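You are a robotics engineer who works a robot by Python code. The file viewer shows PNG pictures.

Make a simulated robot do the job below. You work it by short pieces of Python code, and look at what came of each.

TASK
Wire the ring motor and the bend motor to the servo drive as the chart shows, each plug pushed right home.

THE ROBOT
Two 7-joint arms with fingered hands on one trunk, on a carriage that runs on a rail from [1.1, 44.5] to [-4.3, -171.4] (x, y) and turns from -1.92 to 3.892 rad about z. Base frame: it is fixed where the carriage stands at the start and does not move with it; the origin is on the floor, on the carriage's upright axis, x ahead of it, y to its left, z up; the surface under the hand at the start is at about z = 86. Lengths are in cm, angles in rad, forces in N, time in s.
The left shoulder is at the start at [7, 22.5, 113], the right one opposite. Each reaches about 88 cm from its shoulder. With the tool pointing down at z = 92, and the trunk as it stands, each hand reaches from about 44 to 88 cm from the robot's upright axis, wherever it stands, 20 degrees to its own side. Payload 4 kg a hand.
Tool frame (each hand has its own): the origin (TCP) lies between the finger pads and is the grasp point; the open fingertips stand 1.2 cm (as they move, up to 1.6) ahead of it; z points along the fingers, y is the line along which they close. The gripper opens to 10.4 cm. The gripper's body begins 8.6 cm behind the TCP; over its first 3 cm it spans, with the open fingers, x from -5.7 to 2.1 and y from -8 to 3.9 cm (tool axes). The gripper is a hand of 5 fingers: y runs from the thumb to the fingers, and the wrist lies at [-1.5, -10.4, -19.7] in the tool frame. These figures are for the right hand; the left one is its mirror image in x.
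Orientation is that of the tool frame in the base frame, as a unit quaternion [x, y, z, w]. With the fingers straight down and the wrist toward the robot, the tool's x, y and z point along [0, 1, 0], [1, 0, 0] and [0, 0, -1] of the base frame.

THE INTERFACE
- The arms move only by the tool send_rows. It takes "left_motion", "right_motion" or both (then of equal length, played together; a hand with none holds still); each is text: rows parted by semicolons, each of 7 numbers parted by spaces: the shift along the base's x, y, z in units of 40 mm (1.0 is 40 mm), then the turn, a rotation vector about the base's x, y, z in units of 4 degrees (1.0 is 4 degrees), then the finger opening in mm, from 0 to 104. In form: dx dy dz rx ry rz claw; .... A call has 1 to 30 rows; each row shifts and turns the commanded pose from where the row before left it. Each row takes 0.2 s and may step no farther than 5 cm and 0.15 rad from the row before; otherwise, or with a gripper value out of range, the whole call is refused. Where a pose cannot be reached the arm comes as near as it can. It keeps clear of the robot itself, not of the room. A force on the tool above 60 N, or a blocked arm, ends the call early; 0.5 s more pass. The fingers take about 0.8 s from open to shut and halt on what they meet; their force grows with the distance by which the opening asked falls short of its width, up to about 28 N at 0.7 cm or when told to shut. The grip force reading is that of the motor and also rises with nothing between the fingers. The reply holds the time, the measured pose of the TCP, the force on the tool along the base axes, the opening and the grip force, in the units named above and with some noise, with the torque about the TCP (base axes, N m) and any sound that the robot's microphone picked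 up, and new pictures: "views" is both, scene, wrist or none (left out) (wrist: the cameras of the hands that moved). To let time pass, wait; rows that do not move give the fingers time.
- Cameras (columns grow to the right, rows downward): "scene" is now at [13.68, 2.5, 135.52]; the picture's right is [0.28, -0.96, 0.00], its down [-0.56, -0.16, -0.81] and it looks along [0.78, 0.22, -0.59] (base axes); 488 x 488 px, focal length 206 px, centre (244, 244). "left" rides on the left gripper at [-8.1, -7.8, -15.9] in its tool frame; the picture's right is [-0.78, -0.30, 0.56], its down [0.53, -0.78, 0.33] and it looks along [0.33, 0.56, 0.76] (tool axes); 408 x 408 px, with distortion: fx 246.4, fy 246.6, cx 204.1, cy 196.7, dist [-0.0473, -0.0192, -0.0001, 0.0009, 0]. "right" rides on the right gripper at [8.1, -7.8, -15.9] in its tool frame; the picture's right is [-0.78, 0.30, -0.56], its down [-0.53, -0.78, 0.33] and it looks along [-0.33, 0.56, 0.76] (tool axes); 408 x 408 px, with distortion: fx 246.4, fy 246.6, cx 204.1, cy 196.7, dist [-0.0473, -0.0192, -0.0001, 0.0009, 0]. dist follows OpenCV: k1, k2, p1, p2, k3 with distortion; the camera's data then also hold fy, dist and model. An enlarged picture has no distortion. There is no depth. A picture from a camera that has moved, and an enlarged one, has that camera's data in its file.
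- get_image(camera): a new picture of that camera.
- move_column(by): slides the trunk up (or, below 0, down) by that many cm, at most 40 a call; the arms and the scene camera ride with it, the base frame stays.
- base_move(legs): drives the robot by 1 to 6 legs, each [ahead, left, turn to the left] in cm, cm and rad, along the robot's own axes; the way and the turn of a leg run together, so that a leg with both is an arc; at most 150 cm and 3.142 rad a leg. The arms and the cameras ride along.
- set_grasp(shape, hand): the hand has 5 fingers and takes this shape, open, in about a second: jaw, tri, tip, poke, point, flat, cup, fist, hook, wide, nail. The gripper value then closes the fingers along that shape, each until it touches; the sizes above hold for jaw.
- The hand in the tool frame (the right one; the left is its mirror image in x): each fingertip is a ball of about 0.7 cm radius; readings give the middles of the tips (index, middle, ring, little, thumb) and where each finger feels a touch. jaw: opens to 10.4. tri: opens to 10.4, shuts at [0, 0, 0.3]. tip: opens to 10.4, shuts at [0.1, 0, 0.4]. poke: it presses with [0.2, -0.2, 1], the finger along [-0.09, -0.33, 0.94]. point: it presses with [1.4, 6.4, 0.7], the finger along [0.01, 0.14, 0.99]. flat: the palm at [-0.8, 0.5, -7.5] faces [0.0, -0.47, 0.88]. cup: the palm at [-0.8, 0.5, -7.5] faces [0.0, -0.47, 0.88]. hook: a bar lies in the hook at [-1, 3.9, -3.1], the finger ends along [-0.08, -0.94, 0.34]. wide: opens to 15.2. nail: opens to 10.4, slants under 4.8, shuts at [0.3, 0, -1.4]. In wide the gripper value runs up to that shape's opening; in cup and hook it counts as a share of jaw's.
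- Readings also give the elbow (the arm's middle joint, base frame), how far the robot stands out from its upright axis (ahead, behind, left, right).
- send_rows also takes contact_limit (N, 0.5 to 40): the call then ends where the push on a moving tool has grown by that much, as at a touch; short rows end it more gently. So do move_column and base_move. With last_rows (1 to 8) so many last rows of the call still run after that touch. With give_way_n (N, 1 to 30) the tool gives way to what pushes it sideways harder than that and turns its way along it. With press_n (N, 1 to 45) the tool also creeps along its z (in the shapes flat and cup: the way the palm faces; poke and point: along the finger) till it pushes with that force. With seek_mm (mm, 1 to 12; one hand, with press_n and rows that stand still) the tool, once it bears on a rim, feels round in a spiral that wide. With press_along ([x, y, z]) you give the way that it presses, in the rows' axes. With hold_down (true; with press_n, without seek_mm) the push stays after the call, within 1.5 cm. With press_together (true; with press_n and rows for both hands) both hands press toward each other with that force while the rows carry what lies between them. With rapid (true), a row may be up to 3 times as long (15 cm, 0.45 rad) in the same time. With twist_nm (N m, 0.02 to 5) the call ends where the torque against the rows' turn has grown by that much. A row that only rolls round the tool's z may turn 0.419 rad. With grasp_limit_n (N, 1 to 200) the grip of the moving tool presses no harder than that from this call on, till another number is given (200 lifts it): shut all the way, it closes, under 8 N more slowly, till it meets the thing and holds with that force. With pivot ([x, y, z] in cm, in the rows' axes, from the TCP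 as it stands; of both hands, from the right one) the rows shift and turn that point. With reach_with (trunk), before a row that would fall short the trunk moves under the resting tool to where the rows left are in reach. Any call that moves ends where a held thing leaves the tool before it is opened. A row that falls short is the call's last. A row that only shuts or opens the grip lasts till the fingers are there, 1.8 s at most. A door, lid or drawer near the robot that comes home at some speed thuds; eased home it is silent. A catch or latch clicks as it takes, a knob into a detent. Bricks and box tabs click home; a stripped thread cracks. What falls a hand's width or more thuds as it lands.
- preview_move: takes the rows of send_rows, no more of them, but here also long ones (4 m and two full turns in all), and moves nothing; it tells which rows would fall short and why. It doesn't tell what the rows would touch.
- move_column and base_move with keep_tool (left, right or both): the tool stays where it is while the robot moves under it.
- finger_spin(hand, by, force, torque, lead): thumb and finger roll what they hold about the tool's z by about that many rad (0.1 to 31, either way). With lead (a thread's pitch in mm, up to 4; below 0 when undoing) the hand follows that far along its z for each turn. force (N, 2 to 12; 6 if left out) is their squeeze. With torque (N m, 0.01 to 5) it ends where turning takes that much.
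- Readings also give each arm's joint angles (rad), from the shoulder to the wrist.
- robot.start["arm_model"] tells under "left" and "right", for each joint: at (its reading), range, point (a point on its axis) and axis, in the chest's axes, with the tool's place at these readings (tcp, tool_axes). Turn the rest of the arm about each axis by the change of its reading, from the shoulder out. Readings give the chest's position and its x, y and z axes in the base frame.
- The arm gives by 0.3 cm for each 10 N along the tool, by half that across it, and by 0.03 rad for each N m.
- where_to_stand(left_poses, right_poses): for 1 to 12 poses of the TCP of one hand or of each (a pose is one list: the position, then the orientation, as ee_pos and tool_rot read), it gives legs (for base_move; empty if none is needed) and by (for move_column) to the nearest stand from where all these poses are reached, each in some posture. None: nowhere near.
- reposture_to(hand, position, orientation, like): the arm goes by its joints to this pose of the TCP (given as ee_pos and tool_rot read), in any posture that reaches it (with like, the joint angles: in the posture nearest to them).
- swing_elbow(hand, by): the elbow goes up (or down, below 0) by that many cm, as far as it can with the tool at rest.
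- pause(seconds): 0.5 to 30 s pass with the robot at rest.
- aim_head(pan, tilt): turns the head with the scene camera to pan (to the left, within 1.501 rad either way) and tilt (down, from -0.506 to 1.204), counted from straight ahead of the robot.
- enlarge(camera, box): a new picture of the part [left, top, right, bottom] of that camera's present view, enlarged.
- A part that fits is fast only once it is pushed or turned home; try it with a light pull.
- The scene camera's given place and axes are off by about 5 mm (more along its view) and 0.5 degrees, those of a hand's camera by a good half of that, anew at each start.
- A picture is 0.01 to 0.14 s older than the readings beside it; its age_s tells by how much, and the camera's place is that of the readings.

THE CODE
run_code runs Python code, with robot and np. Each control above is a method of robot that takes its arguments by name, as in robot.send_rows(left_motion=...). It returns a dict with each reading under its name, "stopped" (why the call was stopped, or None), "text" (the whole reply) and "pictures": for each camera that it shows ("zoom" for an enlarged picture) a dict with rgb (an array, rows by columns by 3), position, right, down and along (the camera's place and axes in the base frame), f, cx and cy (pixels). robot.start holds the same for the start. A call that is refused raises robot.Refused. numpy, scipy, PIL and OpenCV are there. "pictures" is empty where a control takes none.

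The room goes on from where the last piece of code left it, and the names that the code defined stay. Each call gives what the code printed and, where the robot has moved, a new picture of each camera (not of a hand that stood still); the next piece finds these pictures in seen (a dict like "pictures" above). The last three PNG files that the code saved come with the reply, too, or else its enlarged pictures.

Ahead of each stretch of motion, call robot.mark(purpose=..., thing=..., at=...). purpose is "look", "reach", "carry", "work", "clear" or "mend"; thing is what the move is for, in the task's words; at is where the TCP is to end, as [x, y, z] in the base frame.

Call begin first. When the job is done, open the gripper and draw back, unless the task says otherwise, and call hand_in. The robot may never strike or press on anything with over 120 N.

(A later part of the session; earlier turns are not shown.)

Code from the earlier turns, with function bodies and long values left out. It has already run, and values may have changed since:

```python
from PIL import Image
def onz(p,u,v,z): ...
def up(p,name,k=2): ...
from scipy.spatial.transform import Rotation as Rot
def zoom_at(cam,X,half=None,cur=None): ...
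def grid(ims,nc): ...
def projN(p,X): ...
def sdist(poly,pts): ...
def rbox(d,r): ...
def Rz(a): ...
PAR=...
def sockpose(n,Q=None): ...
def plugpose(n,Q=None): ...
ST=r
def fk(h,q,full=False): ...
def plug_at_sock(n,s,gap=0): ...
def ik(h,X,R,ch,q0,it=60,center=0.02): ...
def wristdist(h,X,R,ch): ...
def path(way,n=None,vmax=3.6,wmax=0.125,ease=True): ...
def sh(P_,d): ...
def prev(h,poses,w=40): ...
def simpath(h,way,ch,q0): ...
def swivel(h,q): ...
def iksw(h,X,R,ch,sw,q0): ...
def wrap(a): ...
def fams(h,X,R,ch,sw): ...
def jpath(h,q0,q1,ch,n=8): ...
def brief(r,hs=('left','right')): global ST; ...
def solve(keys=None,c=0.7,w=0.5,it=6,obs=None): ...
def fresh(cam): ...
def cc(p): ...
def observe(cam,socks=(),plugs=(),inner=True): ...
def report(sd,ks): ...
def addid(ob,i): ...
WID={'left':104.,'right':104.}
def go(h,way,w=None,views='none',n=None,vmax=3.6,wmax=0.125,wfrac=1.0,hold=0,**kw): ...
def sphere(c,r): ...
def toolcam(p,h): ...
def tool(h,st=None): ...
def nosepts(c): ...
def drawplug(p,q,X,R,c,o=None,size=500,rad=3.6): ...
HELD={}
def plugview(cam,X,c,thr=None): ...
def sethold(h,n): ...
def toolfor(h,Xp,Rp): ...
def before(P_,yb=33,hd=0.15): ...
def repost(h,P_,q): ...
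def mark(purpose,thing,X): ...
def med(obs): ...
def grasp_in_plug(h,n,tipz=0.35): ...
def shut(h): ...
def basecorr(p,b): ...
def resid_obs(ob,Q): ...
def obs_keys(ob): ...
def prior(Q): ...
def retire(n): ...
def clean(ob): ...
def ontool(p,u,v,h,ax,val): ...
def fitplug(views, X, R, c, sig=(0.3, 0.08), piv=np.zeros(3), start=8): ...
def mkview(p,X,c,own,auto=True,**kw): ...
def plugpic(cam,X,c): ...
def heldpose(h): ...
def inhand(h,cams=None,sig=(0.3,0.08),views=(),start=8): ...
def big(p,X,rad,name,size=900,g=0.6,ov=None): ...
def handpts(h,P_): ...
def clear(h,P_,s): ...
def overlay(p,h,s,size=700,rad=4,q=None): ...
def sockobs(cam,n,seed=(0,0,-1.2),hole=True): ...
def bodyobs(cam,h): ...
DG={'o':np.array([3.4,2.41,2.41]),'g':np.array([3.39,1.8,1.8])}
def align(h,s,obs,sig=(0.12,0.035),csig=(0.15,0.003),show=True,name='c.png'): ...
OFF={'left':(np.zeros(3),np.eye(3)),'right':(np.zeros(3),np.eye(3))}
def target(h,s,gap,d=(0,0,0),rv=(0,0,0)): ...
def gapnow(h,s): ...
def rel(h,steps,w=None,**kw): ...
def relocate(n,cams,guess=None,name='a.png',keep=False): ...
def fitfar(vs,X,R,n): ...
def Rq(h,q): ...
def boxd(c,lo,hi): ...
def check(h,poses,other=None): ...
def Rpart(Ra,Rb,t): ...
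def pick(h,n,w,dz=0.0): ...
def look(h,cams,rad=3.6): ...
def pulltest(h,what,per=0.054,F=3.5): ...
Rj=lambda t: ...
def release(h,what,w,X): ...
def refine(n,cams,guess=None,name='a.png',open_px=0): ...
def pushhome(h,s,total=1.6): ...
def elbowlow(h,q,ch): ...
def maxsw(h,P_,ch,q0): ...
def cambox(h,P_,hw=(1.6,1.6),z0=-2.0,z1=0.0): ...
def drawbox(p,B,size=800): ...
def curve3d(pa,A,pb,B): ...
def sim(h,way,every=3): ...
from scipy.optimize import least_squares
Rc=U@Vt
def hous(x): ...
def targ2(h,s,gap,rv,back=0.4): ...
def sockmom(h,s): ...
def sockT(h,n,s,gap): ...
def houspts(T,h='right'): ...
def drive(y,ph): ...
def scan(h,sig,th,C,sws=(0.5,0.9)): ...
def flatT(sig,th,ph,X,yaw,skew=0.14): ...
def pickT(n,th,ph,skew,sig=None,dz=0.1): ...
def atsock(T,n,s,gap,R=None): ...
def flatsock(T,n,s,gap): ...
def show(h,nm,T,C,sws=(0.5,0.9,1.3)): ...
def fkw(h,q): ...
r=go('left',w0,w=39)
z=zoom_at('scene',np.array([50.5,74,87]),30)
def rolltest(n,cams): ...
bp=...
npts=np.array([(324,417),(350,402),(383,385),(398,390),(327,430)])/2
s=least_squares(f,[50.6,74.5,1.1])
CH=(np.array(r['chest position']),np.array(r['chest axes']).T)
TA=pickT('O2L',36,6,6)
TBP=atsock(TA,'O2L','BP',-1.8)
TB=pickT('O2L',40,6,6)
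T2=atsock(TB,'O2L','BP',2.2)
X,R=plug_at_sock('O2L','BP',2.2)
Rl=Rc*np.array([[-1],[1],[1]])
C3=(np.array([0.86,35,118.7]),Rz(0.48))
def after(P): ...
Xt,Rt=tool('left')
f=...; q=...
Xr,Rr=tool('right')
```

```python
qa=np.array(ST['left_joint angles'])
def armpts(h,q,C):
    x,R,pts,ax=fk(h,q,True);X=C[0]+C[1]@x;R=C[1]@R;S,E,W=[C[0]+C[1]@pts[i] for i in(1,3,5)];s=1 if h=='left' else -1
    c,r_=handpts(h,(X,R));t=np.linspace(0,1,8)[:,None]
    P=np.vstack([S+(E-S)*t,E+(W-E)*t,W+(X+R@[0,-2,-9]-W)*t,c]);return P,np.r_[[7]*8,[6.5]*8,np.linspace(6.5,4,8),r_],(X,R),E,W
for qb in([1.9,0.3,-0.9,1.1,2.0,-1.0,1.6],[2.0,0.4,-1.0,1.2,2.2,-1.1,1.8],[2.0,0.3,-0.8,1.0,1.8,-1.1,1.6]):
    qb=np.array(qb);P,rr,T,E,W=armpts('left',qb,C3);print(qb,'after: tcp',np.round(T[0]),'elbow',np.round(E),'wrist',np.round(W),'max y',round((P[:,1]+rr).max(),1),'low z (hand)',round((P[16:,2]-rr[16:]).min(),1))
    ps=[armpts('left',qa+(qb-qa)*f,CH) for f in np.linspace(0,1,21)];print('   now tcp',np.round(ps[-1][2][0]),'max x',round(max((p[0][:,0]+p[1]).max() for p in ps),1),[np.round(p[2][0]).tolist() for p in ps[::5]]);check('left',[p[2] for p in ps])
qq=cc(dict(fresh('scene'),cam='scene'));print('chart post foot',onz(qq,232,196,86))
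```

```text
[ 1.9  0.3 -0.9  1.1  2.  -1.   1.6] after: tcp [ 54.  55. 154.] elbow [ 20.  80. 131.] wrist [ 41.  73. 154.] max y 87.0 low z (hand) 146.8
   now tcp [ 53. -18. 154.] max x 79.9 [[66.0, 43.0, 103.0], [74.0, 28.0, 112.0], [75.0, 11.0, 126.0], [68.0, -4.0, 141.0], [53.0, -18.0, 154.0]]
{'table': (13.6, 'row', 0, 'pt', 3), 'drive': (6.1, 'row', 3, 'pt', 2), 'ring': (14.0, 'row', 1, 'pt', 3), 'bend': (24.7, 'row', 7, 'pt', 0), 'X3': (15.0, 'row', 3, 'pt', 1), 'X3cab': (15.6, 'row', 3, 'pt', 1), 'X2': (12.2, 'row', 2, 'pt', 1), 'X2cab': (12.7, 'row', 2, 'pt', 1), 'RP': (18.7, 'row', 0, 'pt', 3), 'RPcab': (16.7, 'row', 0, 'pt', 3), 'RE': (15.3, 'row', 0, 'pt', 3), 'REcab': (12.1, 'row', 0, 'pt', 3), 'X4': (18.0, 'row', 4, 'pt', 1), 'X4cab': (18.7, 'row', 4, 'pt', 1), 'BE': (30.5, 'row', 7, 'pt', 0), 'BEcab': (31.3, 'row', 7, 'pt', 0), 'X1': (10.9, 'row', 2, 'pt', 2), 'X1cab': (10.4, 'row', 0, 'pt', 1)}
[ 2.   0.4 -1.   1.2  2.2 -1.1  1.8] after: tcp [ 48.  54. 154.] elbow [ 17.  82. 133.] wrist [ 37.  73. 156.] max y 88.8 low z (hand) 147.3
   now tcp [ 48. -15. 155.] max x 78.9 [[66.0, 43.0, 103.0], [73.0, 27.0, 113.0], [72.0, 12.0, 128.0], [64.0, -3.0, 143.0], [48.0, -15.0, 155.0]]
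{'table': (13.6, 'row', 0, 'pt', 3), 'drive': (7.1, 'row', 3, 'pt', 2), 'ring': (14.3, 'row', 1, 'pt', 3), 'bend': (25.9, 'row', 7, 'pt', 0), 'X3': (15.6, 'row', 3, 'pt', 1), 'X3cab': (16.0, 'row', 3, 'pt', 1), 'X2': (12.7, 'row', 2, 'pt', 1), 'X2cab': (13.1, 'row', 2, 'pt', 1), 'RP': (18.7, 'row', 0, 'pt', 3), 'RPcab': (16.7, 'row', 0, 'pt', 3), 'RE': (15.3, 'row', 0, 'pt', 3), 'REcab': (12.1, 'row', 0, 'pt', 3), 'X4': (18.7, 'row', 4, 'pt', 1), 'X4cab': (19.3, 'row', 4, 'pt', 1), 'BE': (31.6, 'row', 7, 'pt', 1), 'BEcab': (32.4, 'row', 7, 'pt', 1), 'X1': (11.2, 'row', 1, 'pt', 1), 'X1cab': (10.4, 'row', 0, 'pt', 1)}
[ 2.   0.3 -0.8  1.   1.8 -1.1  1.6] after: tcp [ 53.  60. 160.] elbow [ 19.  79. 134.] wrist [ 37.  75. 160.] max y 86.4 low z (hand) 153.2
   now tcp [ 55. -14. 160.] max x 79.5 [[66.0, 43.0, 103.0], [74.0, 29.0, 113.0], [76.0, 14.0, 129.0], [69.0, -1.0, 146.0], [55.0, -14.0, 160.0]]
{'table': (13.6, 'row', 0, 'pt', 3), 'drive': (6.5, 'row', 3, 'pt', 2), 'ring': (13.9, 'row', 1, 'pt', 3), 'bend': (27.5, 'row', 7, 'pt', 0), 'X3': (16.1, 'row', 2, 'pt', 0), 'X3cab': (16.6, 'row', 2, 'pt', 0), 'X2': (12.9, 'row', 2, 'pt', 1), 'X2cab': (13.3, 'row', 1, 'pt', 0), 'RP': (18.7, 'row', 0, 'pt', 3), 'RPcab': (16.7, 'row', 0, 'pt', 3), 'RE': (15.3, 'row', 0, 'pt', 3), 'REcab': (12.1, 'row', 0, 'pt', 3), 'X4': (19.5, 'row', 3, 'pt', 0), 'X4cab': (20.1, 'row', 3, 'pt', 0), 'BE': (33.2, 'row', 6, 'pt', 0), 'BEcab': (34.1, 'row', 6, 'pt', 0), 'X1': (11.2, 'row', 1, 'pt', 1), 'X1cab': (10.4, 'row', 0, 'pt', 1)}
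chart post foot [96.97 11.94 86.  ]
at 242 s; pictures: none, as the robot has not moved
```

```python
ps_=fresh('scene');print(ps_['position'],CH[1].T@(ps_['position']-CH[0]))
camrel=CH[1].T@(ps_['position']-CH[0])
TB=pickT('O2L',40,6,6);T2=atsock(TB,'O2L','BP',2.2);X,R=plug_at_sock('O2L','BP',2.2);tip=X+R[:,0]*2.9+[0,0.5,0.5]
def segd(P,a,b):
    t=np.clip((P-a)@(b-a)/((b-a)@(b-a)),0,1);return np.linalg.norm(P-a-t[:,None]*(b-a),axis=1)
for y0,ph,zc in[(-12,-0.27,118.7),(-16,-0.27,118.7),(-8,-0.5,118.7),(-16,-0.35,124),(-20,-0.3,128)]:
    C=(np.array([1.1-0.025*(44.5-y0),y0,zc]),Rz(ph));cam=C[0]+C[1]@camrel
    for sw in(0,0.5,1.0,1.4):
        a,b,e=fams('left',*T2,C,sw);P,rr,T,E,W=armpts('left',b,C);d=segd(P,cam,tip)
        print(y0,ph,zc,'sw',sw,b,'elbow',np.round(E),'upper',round(d[:8].min()-6,1),'fore',round(d[8:16].min()-4.7,1),'palm',round((d[16:24]-rr[16:24]+1).min(),1),'cam',round(d[-1]-2.2,1),'dist',round(wristdist('left',*atsock(TB,'O2L','BP',-2),C),1))
```

```text
[ 13.26   1.76 139.95] [12.95  2.41 21.12]
-12 -0.27 118.7 sw 0 [ 0.79 -0.19 -0.19  1.07 -0.76 -1.73 -1.98] elbow [35. -6. 97.] upper 14.8 fore 5.3 palm 4.2 cam 3.6 dist 62.4
-12 -0.27 118.7 sw 0.5 [ 0.89  0.03 -0.62  1.07 -0.28 -1.86 -1.75] elbow [39.  0. 98.] upper 13.0 fore 2.5 palm 4.2 cam 3.6 dist 62.4
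-12 -0.27 118.7 sw 1.0 [ 1.07  0.2  -1.07  1.07  0.22 -1.86 -1.47] elbow [ 43.   5. 103.] upper 10.8 fore -0.7 palm 4.2 cam 3.6 dist 62.4
-12 -0.27 118.7 sw 1.4 [ 1.27  0.25 -1.47  1.07  0.61 -1.78 -1.28] elbow [ 45.   6. 109.] upper 9.3 fore -2.8 palm 4.2 cam 3.6 dist 62.4
-16 -0.27 118.7 sw 0 [ 0.74 -0.14 -0.15  1.18 -0.75 -1.72 -2.06] elbow [34. -7. 95.] upper 16.0 fore 4.9 palm 3.8 cam 2.6 dist 60.7
-16 -0.27 118.7 sw 0.5 [ 0.83  0.11 -0.57  1.18 -0.29 -1.86 -1.8 ] elbow [38. -1. 97.] upper 14.5 fore 2.6 palm 3.8 cam 2.6 dist 60.7
-16 -0.27 118.7 sw 1.0 [ 1.03  0.3  -1.04  1.18  0.22 -1.87 -1.5 ] elbow [ 42.   4. 103.] upper 12.3 fore -0.9 palm 3.8 cam 2.6 dist 60.7
-16 -0.27 118.7 sw 1.4 [ 1.25  0.37 -1.45  1.18  0.6  -1.78 -1.29] elbow [ 45.   6. 109.] upper 10.9 fore -3.7 palm 3.8 cam 2.6 dist 60.7
-8 -0.5 118.7 sw 0 [ 0.7  -0.06 -0.07  1.27 -0.79 -1.82 -2.  ] elbow [36. -5. 94.] upper 15.0 fore 5.5 palm 4.3 cam 3.9 dist 59.1
-8 -0.5 118.7 sw 0.5 [ 0.78  0.22 -0.49  1.27 -0.3  -1.98 -1.73] elbow [41.  2. 96.] upper 13.6 fore 2.3 palm 4.3 cam 3.9 dist 59.1
-8 -0.5 118.7 sw 1.0 [ 0.98  0.43 -0.96  1.27  0.24 -1.99 -1.4 ] elbow [ 46.   7. 102.] upper 11.3 fore -1.5 palm 4.3 cam 3.9 dist 59.1
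-8 -0.5 118.7 sw 1.4 [ 1.22  0.52 -1.4   1.27  0.64 -1.88 -1.17] elbow [ 49.   8. 108.] upper 10.2 fore -3.4 palm 4.3 cam 3.9 dist 59.1
-16 -0.35 124 sw 0 [ 0.64 -0.07 -0.1   1.2  -0.75 -1.65 -2.  ] elbow [33. -7. 98.] upper 15.6 fore 5.0 palm 4.0 cam 3.3 dist 60.4
-16 -0.35 124 sw 0.5 [ 0.72  0.19 -0.52  1.2  -0.3  -1.79 -1.74] elbow [ 38.  -0. 100.] upper 14.6 fore 2.8 palm 4.0 cam 3.3 dist 60.4
-16 -0.35 124 sw 1.0 [ 0.92  0.38 -1.    1.2   0.18 -1.81 -1.45] elbow [ 42.   4. 105.] upper 12.4 fore -0.6 palm 4.0 cam 3.3 dist 60.4
-16 -0.35 124 sw 1.4 [ 1.14  0.46 -1.43  1.2   0.55 -1.73 -1.23] elbow [ 45.   5. 111.] upper 10.9 fore -3.5 palm 4.0 cam 3.3 dist 60.4
-20 -0.3 128 sw 0 [ 0.6  -0.06 -0.09  1.13 -0.73 -1.53 -1.97] elbow [ 32.  -9. 101.] upper 15.5 fore 4.9 palm 3.9 cam 3.4 dist 61.5
-20 -0.3 128 sw 0.5 [ 0.68  0.19 -0.52  1.13 -0.3  -1.67 -1.74] elbow [ 36.  -2. 103.] upper 14.7 fore 2.8 palm 3.9 cam 3.4 dist 61.5
-20 -0.3 128 sw 1.0 [ 0.87  0.37 -1.    1.13  0.15 -1.69 -1.46] elbow [ 40.   2. 108.] upper 12.6 fore -0.0 palm 3.9 cam 3.4 dist 61.5
-20 -0.3 128 sw 1.4 [ 1.08  0.45 -1.43  1.13  0.5  -1.62 -1.25] elbow [ 43.   3. 113.] upper 10.9 fore -2.7 palm 3.9 cam 3.4 dist 61.5
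at 242 s; pictures: none, as the robot has not moved
```

```python
TB=pickT('O2L',41,6,6);Tb=sh(TB,[0,0,11]);qb=fams('left',*Tb,CH,0.95)[1];qa=np.array(ST['left_joint angles']);print(qa,qb)
ps=[fkw('left',qa+(qb-qa)*f) for f in np.linspace(0,1,31)];check('left',ps)
print('lowest',min((handpts('left',T)[0][:,2]-handpts('left',T)[1]).min() for T in ps),'max y',max(handpts('left',T)[0][:,1].max() for T in ps))
mark('reach','free plug of the bend PWR cable (orange)',TB[0])
r=repost('left',Tb,qb)
r2=robot.aim_head(pan=0.95,tilt=0.65)
fresh('left');fresh('scene')
X,R=plugpose('O2L')
pa=zoom_at('left',X,45);up(pa,'a.png',2);pb=zoom_at('scene',X,20);up(pb,'b.png',2)
```

```text
[ 0.96  1.52 -1.03  1.22  2.4  -1.19  1.96] [-0.71  0.98  1.27  1.31  1.6  -1.06 -1.61]
{'table': (8.1, 'row', 25, 'pt', 12), 'drive': (7.0, 'row', 10, 'pt', 2), 'ring': (10.8, 'row', 17, 'pt', 11), 'bend': (35.8, 'row', 9, 'pt', 0), 'X3': (15.0, 'row', 10, 'pt', 0), 'X3cab': (14.4, 'row', 11, 'pt', 0), 'X2': (11.5, 'row', 12, 'pt', 0), 'X2cab': (10.5, 'row', 12, 'pt', 0), 'RP': (13.9, 'row', 22, 'pt', 9), 'RPcab': (9.0, 'row', 25, 'pt', 0), 'RE': (11.9, 'row', 20, 'pt', 9), 'REcab': (6.7, 'row', 24, 'pt', 0), 'X4': (19.4, 'row', 9, 'pt', 0), 'X4cab': (19.2, 'row', 10, 'pt', 0), 'BE': (38.3, 'row', 9, 'pt', 0), 'BEcab': (38.5, 'row', 10, 'pt', 12), 'X1': (10.0, 'row', 15, 'pt', 0), 'X1cab': (7.7, 'row', 16, 'pt', 0)}
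lowest 94.07895631035444 max y 75.68269313331136
t 246.8 stopped: None | robot [0.09, 2.66, -0.246] chest [0.1, 2.62, 118.86] out [56.1, 26.6, 84.8, 194.0]
  left pos [50.3, 74.47, 98.62] F [-1.0, 0.2, -0.5] T [-0.03, 0.0, 0.0] w 3.85 grip 0.0 q [-0.71, 0.984, 1.271, 1.306, 1.607, -1.063, -1.616] elbow [9.26, 53.83, 105.58]
    tips [0.0, 2.67, 0.37] [0.03, -2.85, 0.32]
  right pos [42.45, -39.61, 107.93] F [0.8, -0.7, -0.1] T [-0.02, -0.01, 0.01] w 3.88 grip 0.0 q [0.691, 1.414, -0.476, 2.246, 1.112, -1.187, 1.908] elbow [-1.79, -54.55, 115.04]
    tips [0.05, 2.63, 0.32] [0.01, -2.65, 0.32]
at 248 s; pictures: scene, left, a.png, b.png
```

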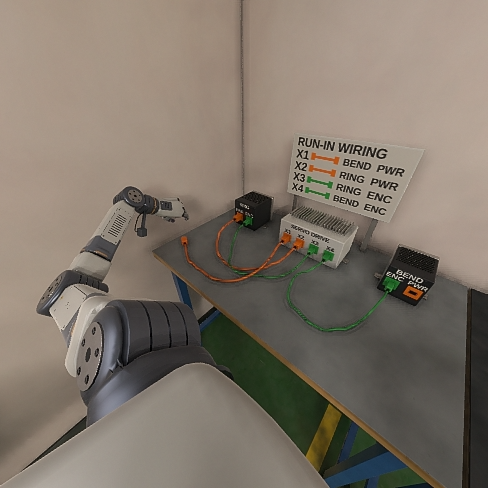

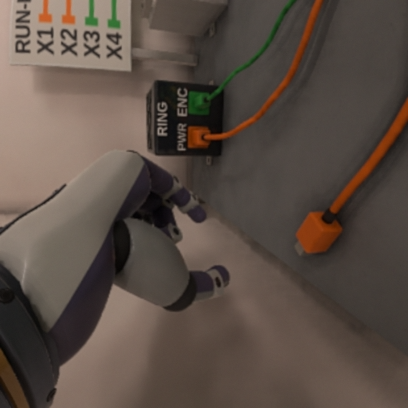

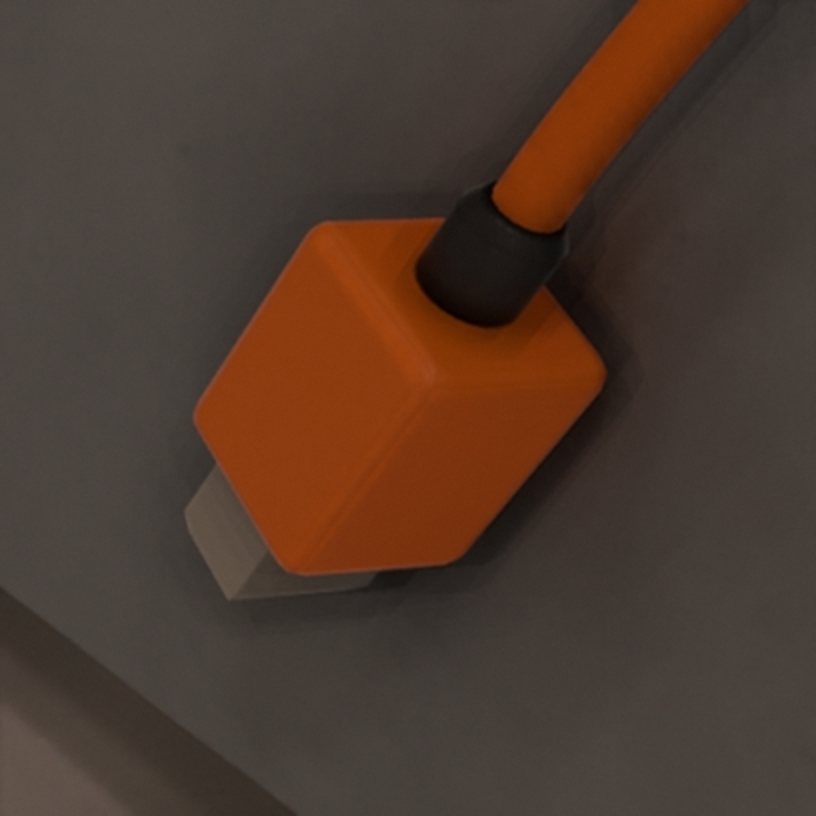

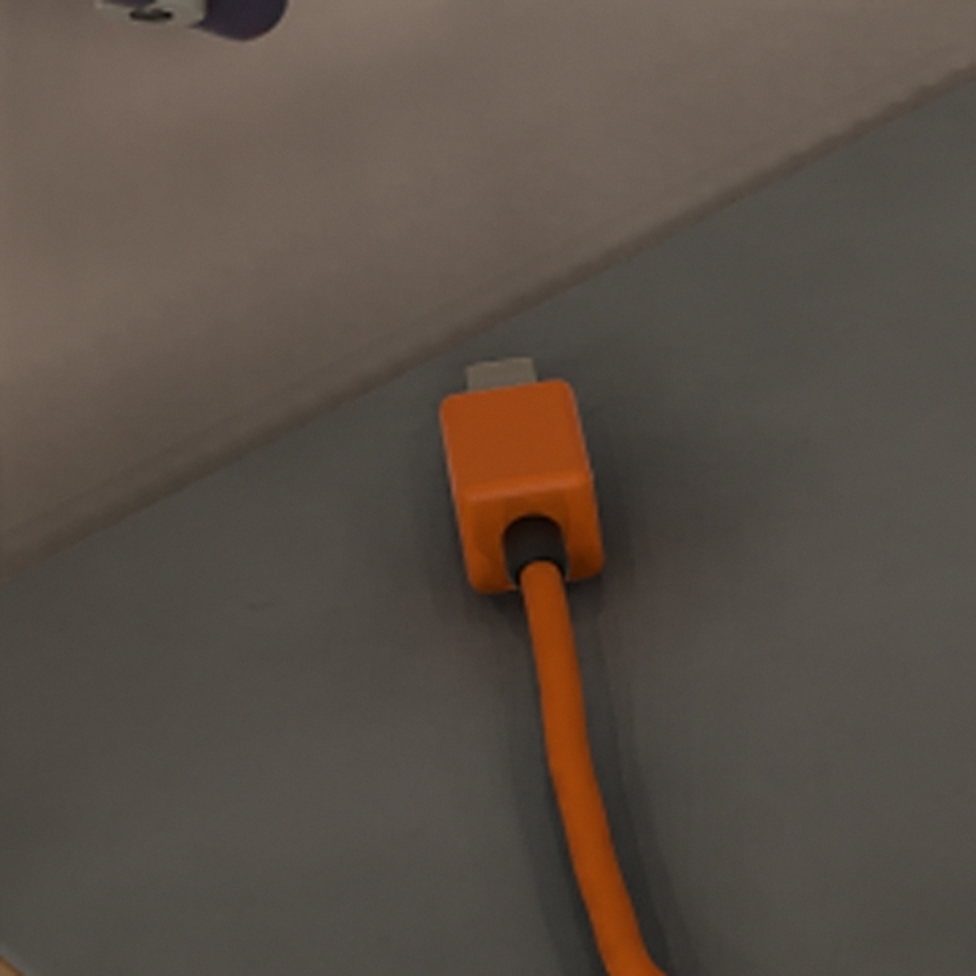

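```python
CH=(np.array(r['chest position']),np.array(r['chest axes']).T)
A=np.array([(340,220),(430,218),(560,302),(598,358),(598,392),(530,470),(470,550),(430,568),(320,574),(280,563),(240,495),(200,430),(203,398),(250,325),(305,235)])/2
An=np.array([(212,472),(190,505),(190,528),(225,590),(260,598),(340,592)])/2
B=np.array([(470,393),(550,381),(577,405),(590,480),(603,555),(580,578),(495,592),(465,570),(452,490),(442,425)])/2
Bn=np.array([(485,363),(520,358),(467,380),(536,370)])/2
def f(x):
    PAR['O2L']=x[:3];X,R=plugpose('O2L');out=[]
    for p,b,n_,d in((pa,A,An,x[3:6]),(pb,B,Bn,x[6:9])):
        q=cc(p);sc=p['f']/np.linalg.norm(X-p['position'])/30
        out+=[sdist(projN(q,X+d+rbox(DG['o'],.3)@R.T),b)/sc,sdist(projN(q,X+d+nosepts('o')@R.T),n_)/sc]
    return np.concatenate(out+[x[3:6]/0.08,x[6:9]/0.2])
s=least_squares(f,list(PAR['O2L'])+[0]*6);print(s.x,np.round(s.fun,1));PAR['O2L']=s.x[:3]
pk=pickT('O2L',41,6,6,dz=0.05);print(pk[0]);check('left',[pk]);c,r_=handpts('left',pk);print(np.round(c[-1]),np.round(houspts(pk,'left').min(0),1))
sim('left',[sh(pk,[0,0,3.2]),pk],every=1)
```

```text
[50.46 75.12  1.03  0.    0.01  0.01  0.02 -0.04  0.  ] [ 1.7 -0.1  0.6 -1.9 -0.8 -1.3  1.   1.3 -2.2 -0.1 -1.6 -2.4 -0.8 -0.4  0.9  0.2 -0.1  0.4  1.4  1.2  3.1 -0.4 -2.2  1.1 -0.6 -1.8  1.1 -0.5  2.2 -0.7 -1.2
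  1.9  1.  -0.1  1.4  0.   0.1  0.1  0.1 -0.2  0. ]
[50.06 74.57 87.58]
{'table': (0.3, 'row', 0, 'pt', 12), 'drive': (37.2, 'row', 0, 'pt', 3), 'ring': (25.9, 'row', 0, 'pt', 1), 'bend': (70.0, 'row', 0, 'pt', 3), 'X3': (46.7, 'row', 0, 'pt', 3), 'X3cab': (43.6, 'row', 0, 'pt', 3), 'X2': (41.6, 'row', 0, 'pt', 3), 'X2cab': (38.2, 'row', 0, 'pt', 3), 'RP': (23.2, 'row', 0, 'pt', 1), 'RPcab': (16.2, 'row', 0, 'pt', 1), 'RE': (25.1, 'row', 0, 'pt', 2), 'REcab': (18.5, 'row', 0, 'pt', 2), 'X4': (51.8, 'row', 0, 'pt', 3), 'X4cab': (49.1, 'row', 0, 'pt', 3), 'BE': (70.7, 'row', 0, 'pt', 3), 'BEcab': (69.0, 'row', 0, 'pt', 3), 'X1': (37.1, 'row', 0, 'pt', 3), 'X1cab': (33.1, 'row', 0, 'pt', 3)}
[31. 67. 94.] [30.  66.  92.4]
0 [50. 75. 96.] [-0.65  0.96  1.22  1.28  1.59 -1.06 -1.66] 0.0 elbow [ 10.  53. 104.] wrist [ 34.  73. 111.]
1 [50. 75. 93.] [-0.58  0.92  1.16  1.25  1.58 -1.04 -1.73] 0.0 elbow [ 10.  52. 102.] wrist [ 34.  73. 108.]
2 [50. 75. 90.] [-0.52  0.88  1.11  1.21  1.57 -1.03 -1.8 ] 0.0 elbow [ 10.  52. 101.] wrist [ 33.  73. 105.]
3 [50. 75. 88.] [-0.47  0.86  1.08  1.17  1.56 -1.02 -1.85] 0.0 elbow [ 11.  51. 100.] wrist [ 33.  73. 103.]
at 248 s; pictures: none, as the robot has not moved
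```

```python
mark('reach','free plug of the bend PWR cable (orange)',pk[0])
r=go('left',[sh(pk,[0,0,3.0])],w=39,n=4)
r=go('left',[pk],w=39,n=4,contact_limit=5)
fresh('left');fresh('scene');X,R=plugpose('O2L')
print((tool('left')[0]+0.4*tool('left')[1][:,2]-X)@R)
ims=[]
for cam in('left','scene'):
    p=plugpic(cam,X,'o');ims.append(drawplug(p,cc(p),X,R,'o',np.zeros((0,2)),size=700,rad=4.5))
Image.fromarray(grid(ims,2)).save('o2l.png')
```

```text
t 249.4 stopped: None | robot [0.09, 2.66, -0.246] chest [0.14, 2.52, 118.69] out [56.1, 26.6, 84.7, 194.0]
  left pos [50.05, 74.48, 90.63] F [0.3, -0.7, -0.4] T [0.01, 0.01, 0.02] w 3.85 grip 0.1 q [-0.618, 0.909, 1.108, 1.23, 1.653, -0.969, -1.773] elbow [8.99, 52.19, 102.19]
    tips [0.0, 2.67, 0.37] [0.03, -2.85, 0.32]
  * left joints allow a turn about the tool's z of [2.269, -5.76]
  rows 4 err [-0.05 -0.19 -0.13] [-0.004, -0.002, 0.006]
t 251.0 stopped: None | robot [0.09, 2.66, -0.246] chest [0.14, 2.51, 118.69] out [56.1, 26.6, 85.0, 194.0]
  left pos [50.0, 74.76, 87.89] F [0.3, -0.5, 0.2] T [0.02, 0.02, 0.03] w 3.85 grip 0.1 q [-0.565, 0.897, 1.056, 1.169, 1.662, -0.956, -1.854] elbow [9.85, 52.1, 101.42]
    tips [0.0, 2.67, 0.37] [0.03, -2.85, 0.32]
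  * left joints allow a turn about the tool's z of [2.269, -6.283]
  rows 4 err [0.02 0.12 0.21] [0.002, 0.005, -0.003]
[-0.31  0.04  0.33]
at 251 s; pictures: scene, left, o2l.png
```

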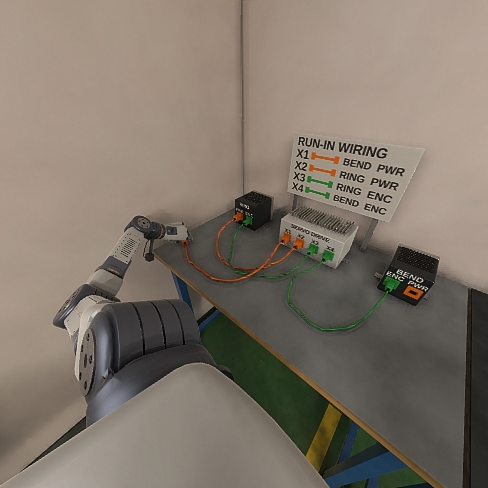

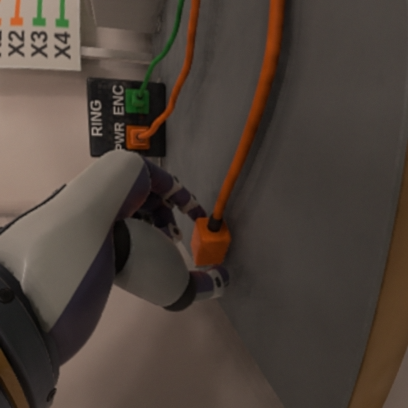

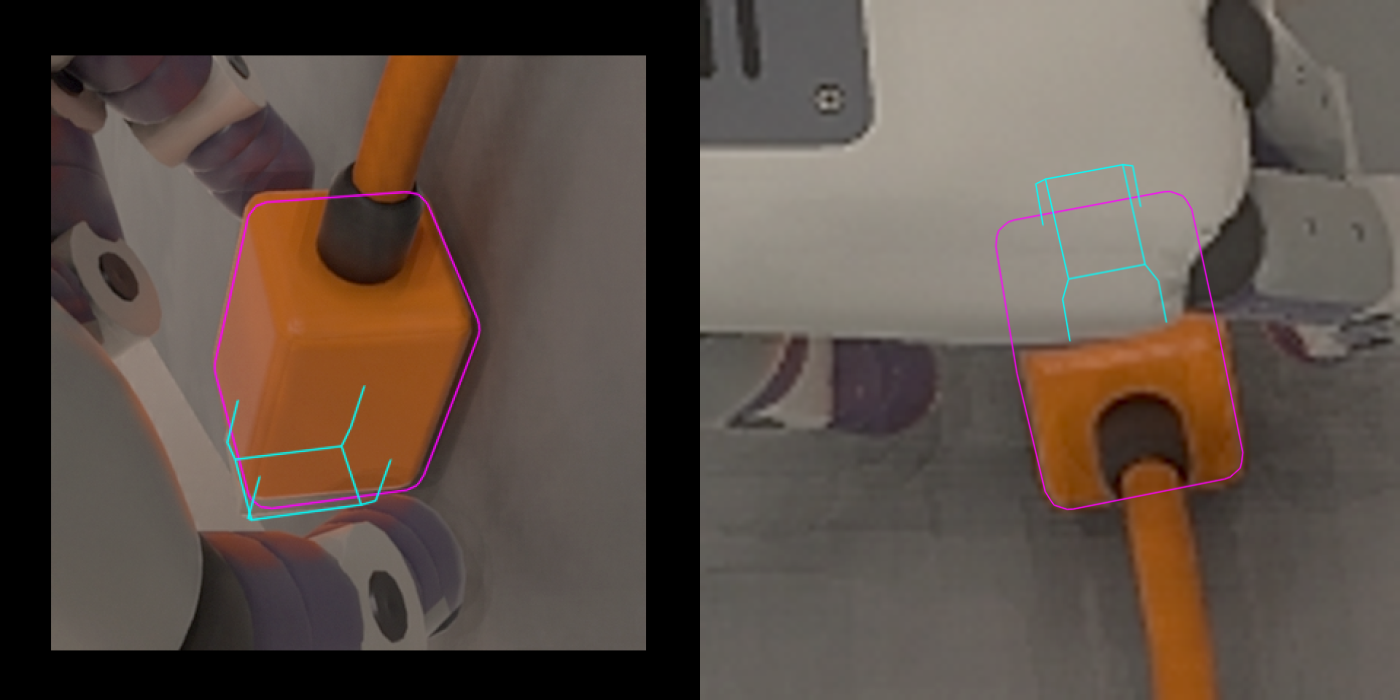

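```python
r=rel('left',[(-0.1,-0.17,-0.22),(0,0,0)],w=[33,0]);WID['left']=0
r=shut('left');sethold('left','O2L');OFF['left']=(np.zeros(3),np.eye(3));print(HELD['left'])
pa,fa,pb,fb=look('left',['left','scene'],rad=4.0)
```

```text
t 252.6 stopped: None | robot [0.09, 2.66, -0.246] chest [0.14, 2.52, 118.69] out [56.1, 26.6, 84.4, 194.0]
  left pos [49.8, 74.62, 87.42] F [-0.6, 0.0, 0.2] T [-0.02, 0.0, -0.01] w 1.75 grip 28.0 q [-0.567, 0.888, 1.056, 1.176, 1.66, -0.955, -1.854] elbow [9.75, 51.88, 101.47]
    tips [-0.01, 1.32, 0.28] [-0.02, -1.91, 0.26]
  * left_touch [[0.03, 1.04, 0.23], None, None, None, [0.02, -1.44, 0.28]]
  * left joints allow a turn about the tool's z of [2.443, -6.283]
t 253.0 stopped: None | robot [0.09, 2.66, -0.246] chest [0.14, 2.52, 118.69] out [56.1, 26.6, 84.4, 194.0]
  left pos [49.81, 74.63, 87.43] F [0.6, 0.7, 0.3] T [-0.02, 0.04, 0.02] w 1.71 grip 27.8 q [-0.567, 0.89, 1.056, 1.176, 1.66, -0.955, -1.854] elbow [9.75, 51.88, 101.47]
    tips [-0.01, 1.32, 0.28] [-0.02, -1.91, 0.26]
  * left_mean force [-0.08, 0.28, -0.25]
  * left_touch [[0.02, 0.99, 0.22], None, None, None, [-0.02, -1.29, 0.36]]
  * right_mean force [-0.38, 0.07, -0.07]
  * left joints allow a turn about the tool's z of [2.443, -6.283]
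('O2L', array([0.32, 0.05, 0.86]), array([[ 0.75, -0.09,  0.66],
       [-0.18, -0.98,  0.07],
       [ 0.64, -0.17, -0.75]]))
at 253 s; pictures: scene, left, a.png, b.png
```

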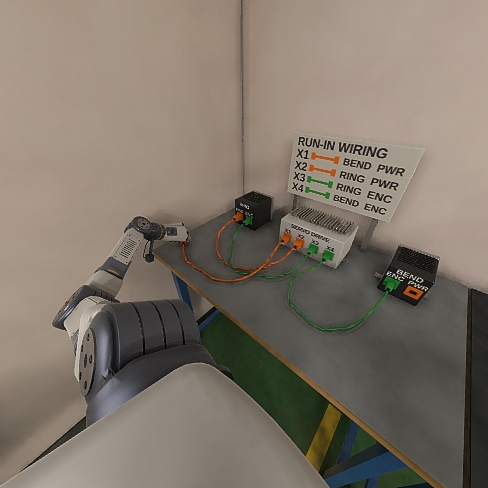

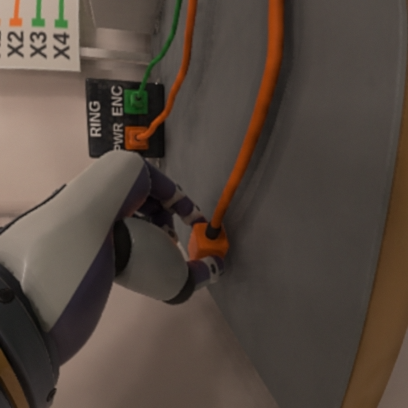

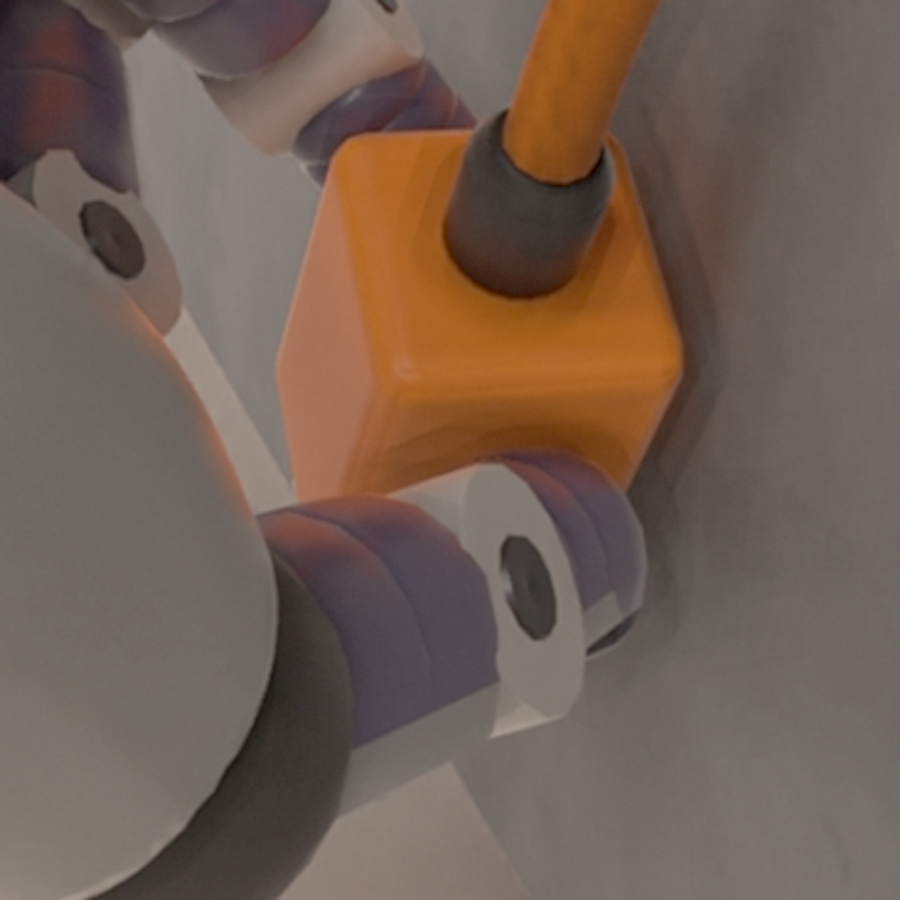

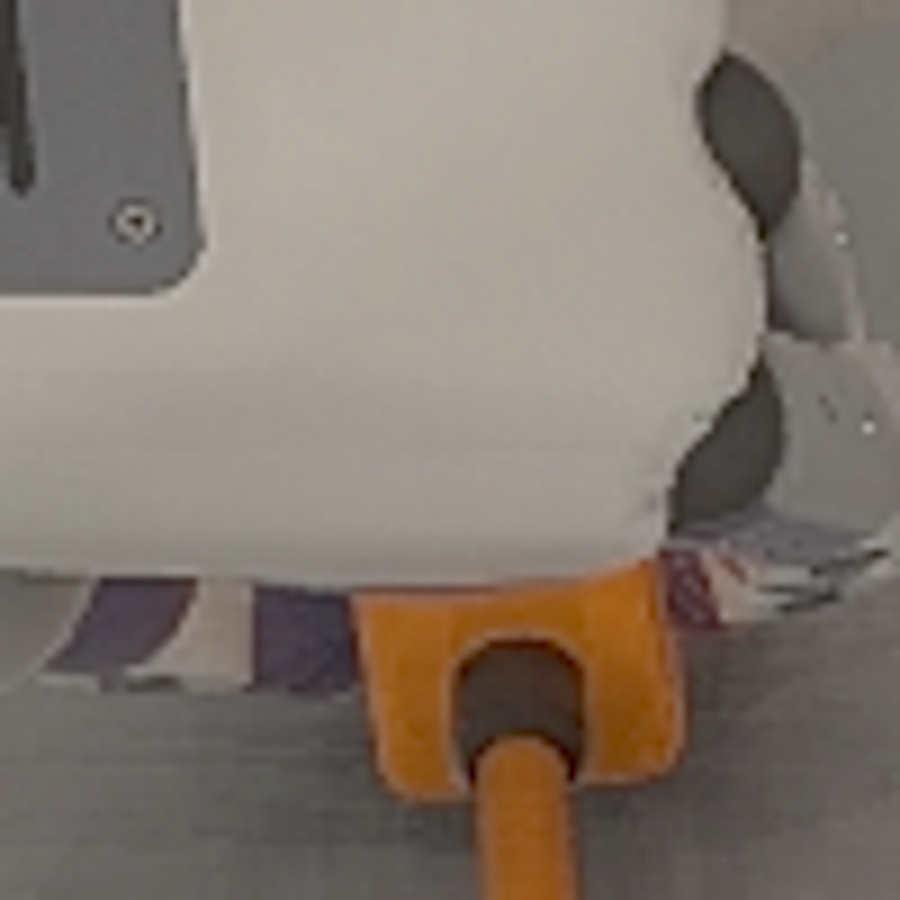

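```python
obs=[(pa,'body',0,fa([(370,131),(460,130),(630,175),(660,275),(681,355),(668,410),(632,480),(330,165),(305,265),(281,350),(284,420),(296,490)]),True),
(pb,'body',0,fb([(358,620),(368,700),(380,765),(420,800),(465,798),(600,785),(660,772),(682,730),(672,640),(660,575)]),True)]
align('left','BP',obs,sig=(0.15,0.1),csig=(0.08,0.002));OFF['left']=(np.zeros(3),np.eye(3));print(HELD['left'])
Xt,Rt=tool('left');T=target('left','BP',2.3);print(T);check('left',[target('left','BP',-0.6)])
C2=(np.array([-0.3,-12,118.7]),Rz(-0.27));show('left','BP',T,C2,(0.5,));show('left','BP',target('left','BP',-2),C2,(0.5,))
print(Rot.from_matrix(T[1]@Rt.T).as_rotvec())
```

```text
nose tip in socket frame [-26.36  83.24  -3.68] +- [0.12 0.1  0.09] turn(deg, socket axes) [-78.01 -43.75  45.43]
 in-hand change [-0.02  0.37  0.09] [ 3.57 -0.88 -2.6 ] {'left': [0.013, 0.007, -0.016, -0.0, 0.0, 0.0], 'scene': [0.015, -0.013, 0.004, 0.001, 0.001, 0.0]}
 hand offset (apparent - true) [ 0.02 -0.01  0.01]
('O2L', array([ 0.34, -0.28,  0.72]), array([[ 0.76, -0.01,  0.65],
       [-0.13, -0.98,  0.14],
       [ 0.63, -0.19, -0.75]]))
(array([71.05, -6.48, 90.83]), array([[ 0.74, -0.13,  0.65],
       [-0.67, -0.13,  0.73],
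       [-0.01, -0.98, -0.19]]))
{'table': (1.8, 'row', 0, 'pt', 2), 'drive': (22.1, 'row', 0, 'pt', 12), 'ring': (61.8, 'row', 0, 'pt', 12), 'bend': (0.4, 'row', 0, 'pt', 12), 'X3': (31.0, 'row', 0, 'pt', 12), 'X3cab': (31.5, 'row', 0, 'pt', 12), 'X2': (36.7, 'row', 0, 'pt', 12), 'X2cab': (37.5, 'row', 0, 'pt', 12), 'RP': (69.7, 'row', 0, 'pt', 12), 'RPcab': (70.5, 'row', 0, 'pt', 12), 'RE': (64.0, 'row', 0, 'pt', 12), 'REcab': (64.5, 'row', 0, 'pt', 12), 'X4': (25.0, 'row', 0, 'pt', 12), 'X4cab': (25.5, 'row', 0, 'pt', 12), 'BE': (4.0, 'row', 0, 'pt', 12), 'BEcab': (4.9, 'row', 0, 'pt', 12), 'X1': (42.7, 'row', 0, 'pt', 12), 'X1cab': (43.5, 'row', 0, 'pt', 12)}
    left BP 0.5 [ 0.86  0.06 -0.61  1.15 -0.26 -1.84 -1.71] other [2.88 1.43] 0.0 [38.  2. 98.] 57.6
    left BP 0.5 [ 0.97  0.01 -0.59  0.89 -0.25 -1.7  -1.71] other [2.89 1.43] 0.0 [ 40.  -1. 101.] 61.3
[ 1.38  0.73 -0.79]
at 253 s; pictures: c.png
```

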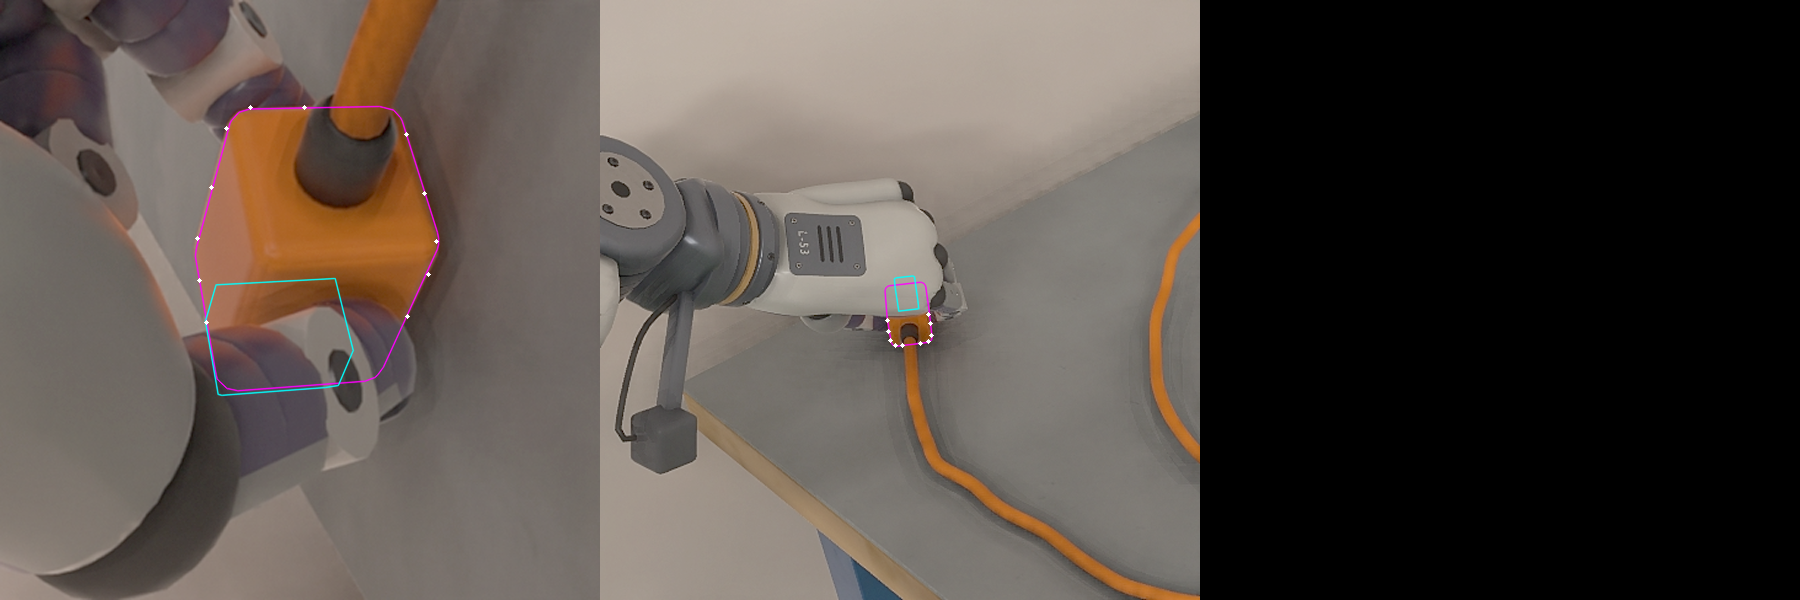

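```python
wayA=[(Xt+[0,-0.8,3.5],Rt),(np.array([51.,68,102]),Rpart(Rt,T[1],0.08)),(np.array([53.,57,114]),Rpart(Rt,T[1],0.28)),(np.array([56.,45,118]),Rpart(Rt,T[1],0.5))]
sim('left',wayA,every=2);ps=path([tool('left')]+wayA,vmax=3.4);print(len(ps));prev('left',ps,0)
q=np.array(ST['left_joint angles'])
for P_ in ps: q,e,el=ik('left',*P_,CH,q,it=12,center=0.004)
C2=(CH[0]+[-0.35,-14,0],CH[1]);st=(wayA[-1][0]+[-0.35,-14,0],wayA[-1][1])
wayC=[(np.array([60.,14,113]),Rpart(Rt,T[1],0.72)),(np.array([65.,-1,102]),Rpart(Rt,T[1],0.95)),(np.array([67,-5.8,94.]),T[1]),T]
pc=path([st]+wayC)
for i,P_ in enumerate(pc):
    q,e,el=ik('left',*P_,C2,q,it=12,center=0.004)
    if i%2 or i==len(pc)-1: print(i,np.round(P_[0]),q,round(e,2),np.round(el))
check('left',ps+pc)
```

```text
1 [50. 74. 91.] [-0.58  0.89  1.13  1.27  1.58 -1.02 -1.74] 0.0 elbow [  9.  52. 102.] wrist [ 33.  73. 106.]
3 [50. 71. 97.] [-0.62  0.91  1.22  1.45  1.47 -1.11 -1.58] 0.0 elbow [  9.  52. 103.] wrist [ 34.  70. 113.]
5 [ 51.  68. 103.] [-0.62  0.95  1.28  1.61  1.37 -1.23 -1.44] 0.0 elbow [ 10.  53. 104.] wrist [ 35.  66. 118.]
7 [ 52.  64. 108.] [-0.61  1.04  1.32  1.74  1.3  -1.38 -1.35] 0.0 elbow [ 12.  54. 106.] wrist [ 37.  61. 125.]
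9 [ 53.  59. 113.] [-0.57  1.16  1.31  1.85  1.26 -1.51 -1.26] 0.0 elbow [ 15.  55. 109.] wrist [ 39.  55. 130.]
11 [ 54.  54. 116.] [-0.54  1.29  1.24  1.94  1.24 -1.61 -1.19] 0.0 elbow [ 17.  56. 112.] wrist [ 41.  49. 133.]
13 [ 55.  48. 117.] [-0.51  1.46  1.13  1.99  1.25 -1.66 -1.11] 0.0 elbow [ 21.  56. 117.] wrist [ 43.  42. 135.]
15 [ 56.  45. 118.] [-0.48  1.56  1.04  2.01  1.27 -1.66 -1.07] 0.0 elbow [ 22.  55. 120.] wrist [ 44.  38. 135.]
17
left every row is in reach
left fingertips at the last pose, as now bent (base frame): [[56.5, 44.3, 117.0], [53.9, 41.1, 121.6], [54.7, 40.6, 123.1], [55.2, 40.1, 124.1], [55.4, 46.5, 119.1]]
1 [ 56.  27. 117.] [-0.45  1.67  0.92  2.04  1.29 -1.63 -0.99] 0.0 [ 24.  41. 123.]
3 [ 58.  21. 116.] [-0.51  1.91  0.8   2.06  1.33 -1.53 -0.85] 0.0 [ 27.  37. 129.]
5 [ 60.  15. 114.] [-0.61  2.18  0.75  2.02  1.39 -1.43 -0.76] 0.0 [ 31.  32. 135.]
7 [ 61.  10. 111.] [-0.75  2.42  0.75  1.93  1.43 -1.38 -0.72] 0.0 [ 36.  25. 137.]
9 [ 63.   4. 107.] [-0.96  2.57  0.85  1.8   1.4  -1.44 -0.74] 1.45 [ 40.  19. 135.]
11 [ 65.  -1. 102.] [-1.15  2.57  1.02  1.65  1.29 -1.57 -0.81] 10.39 [ 43.  18. 130.]
13 [66. -5. 97.] [-1.15  2.57  0.95  1.55  1.29 -1.51 -0.77] 23.9 [ 43.  19. 130.]
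15 [68. -6. 92.] [-1.15  2.57  0.89  1.46  1.29 -1.43 -0.76] 32.76 [ 43.  19. 130.]
17 [71. -6. 91.] [-1.15  2.57  0.86  1.37  1.3  -1.37 -0.79] 36.96 [ 43.  19. 130.]
{'table': (1.5, 'row', 0, 'pt', 12), 'drive': (18.0, 'row', 25, 'pt', 0), 'ring': (24.7, 'row', 5, 'pt', 0), 'bend': (3.3, 'row', 34, 'pt', 12), 'X3': (25.9, 'row', 23, 'pt', 0), 'X3cab': (23.8, 'row', 22, 'pt', 0), 'X2': (28.3, 'row', 20, 'pt', 0), 'X2cab': (26.2, 'row', 19, 'pt', 0), 'RP': (22.8, 'row', 3, 'pt', 0), 'RPcab': (15.9, 'row', 2, 'pt', 1), 'RE': (24.2, 'row', 4, 'pt', 1), 'REcab': (18.0, 'row', 4, 'pt', 1), 'X4': (22.4, 'row', 26, 'pt', 0), 'X4cab': (20.8, 'row', 25, 'pt', 0), 'BE': (4.1, 'row', 34, 'pt', 12), 'BEcab': (4.5, 'row', 31, 'pt', 0), 'X1': (29.7, 'row', 16, 'pt', 0), 'X1cab': (26.9, 'row', 16, 'pt', 1)}
at 253 s; pictures: scene
```

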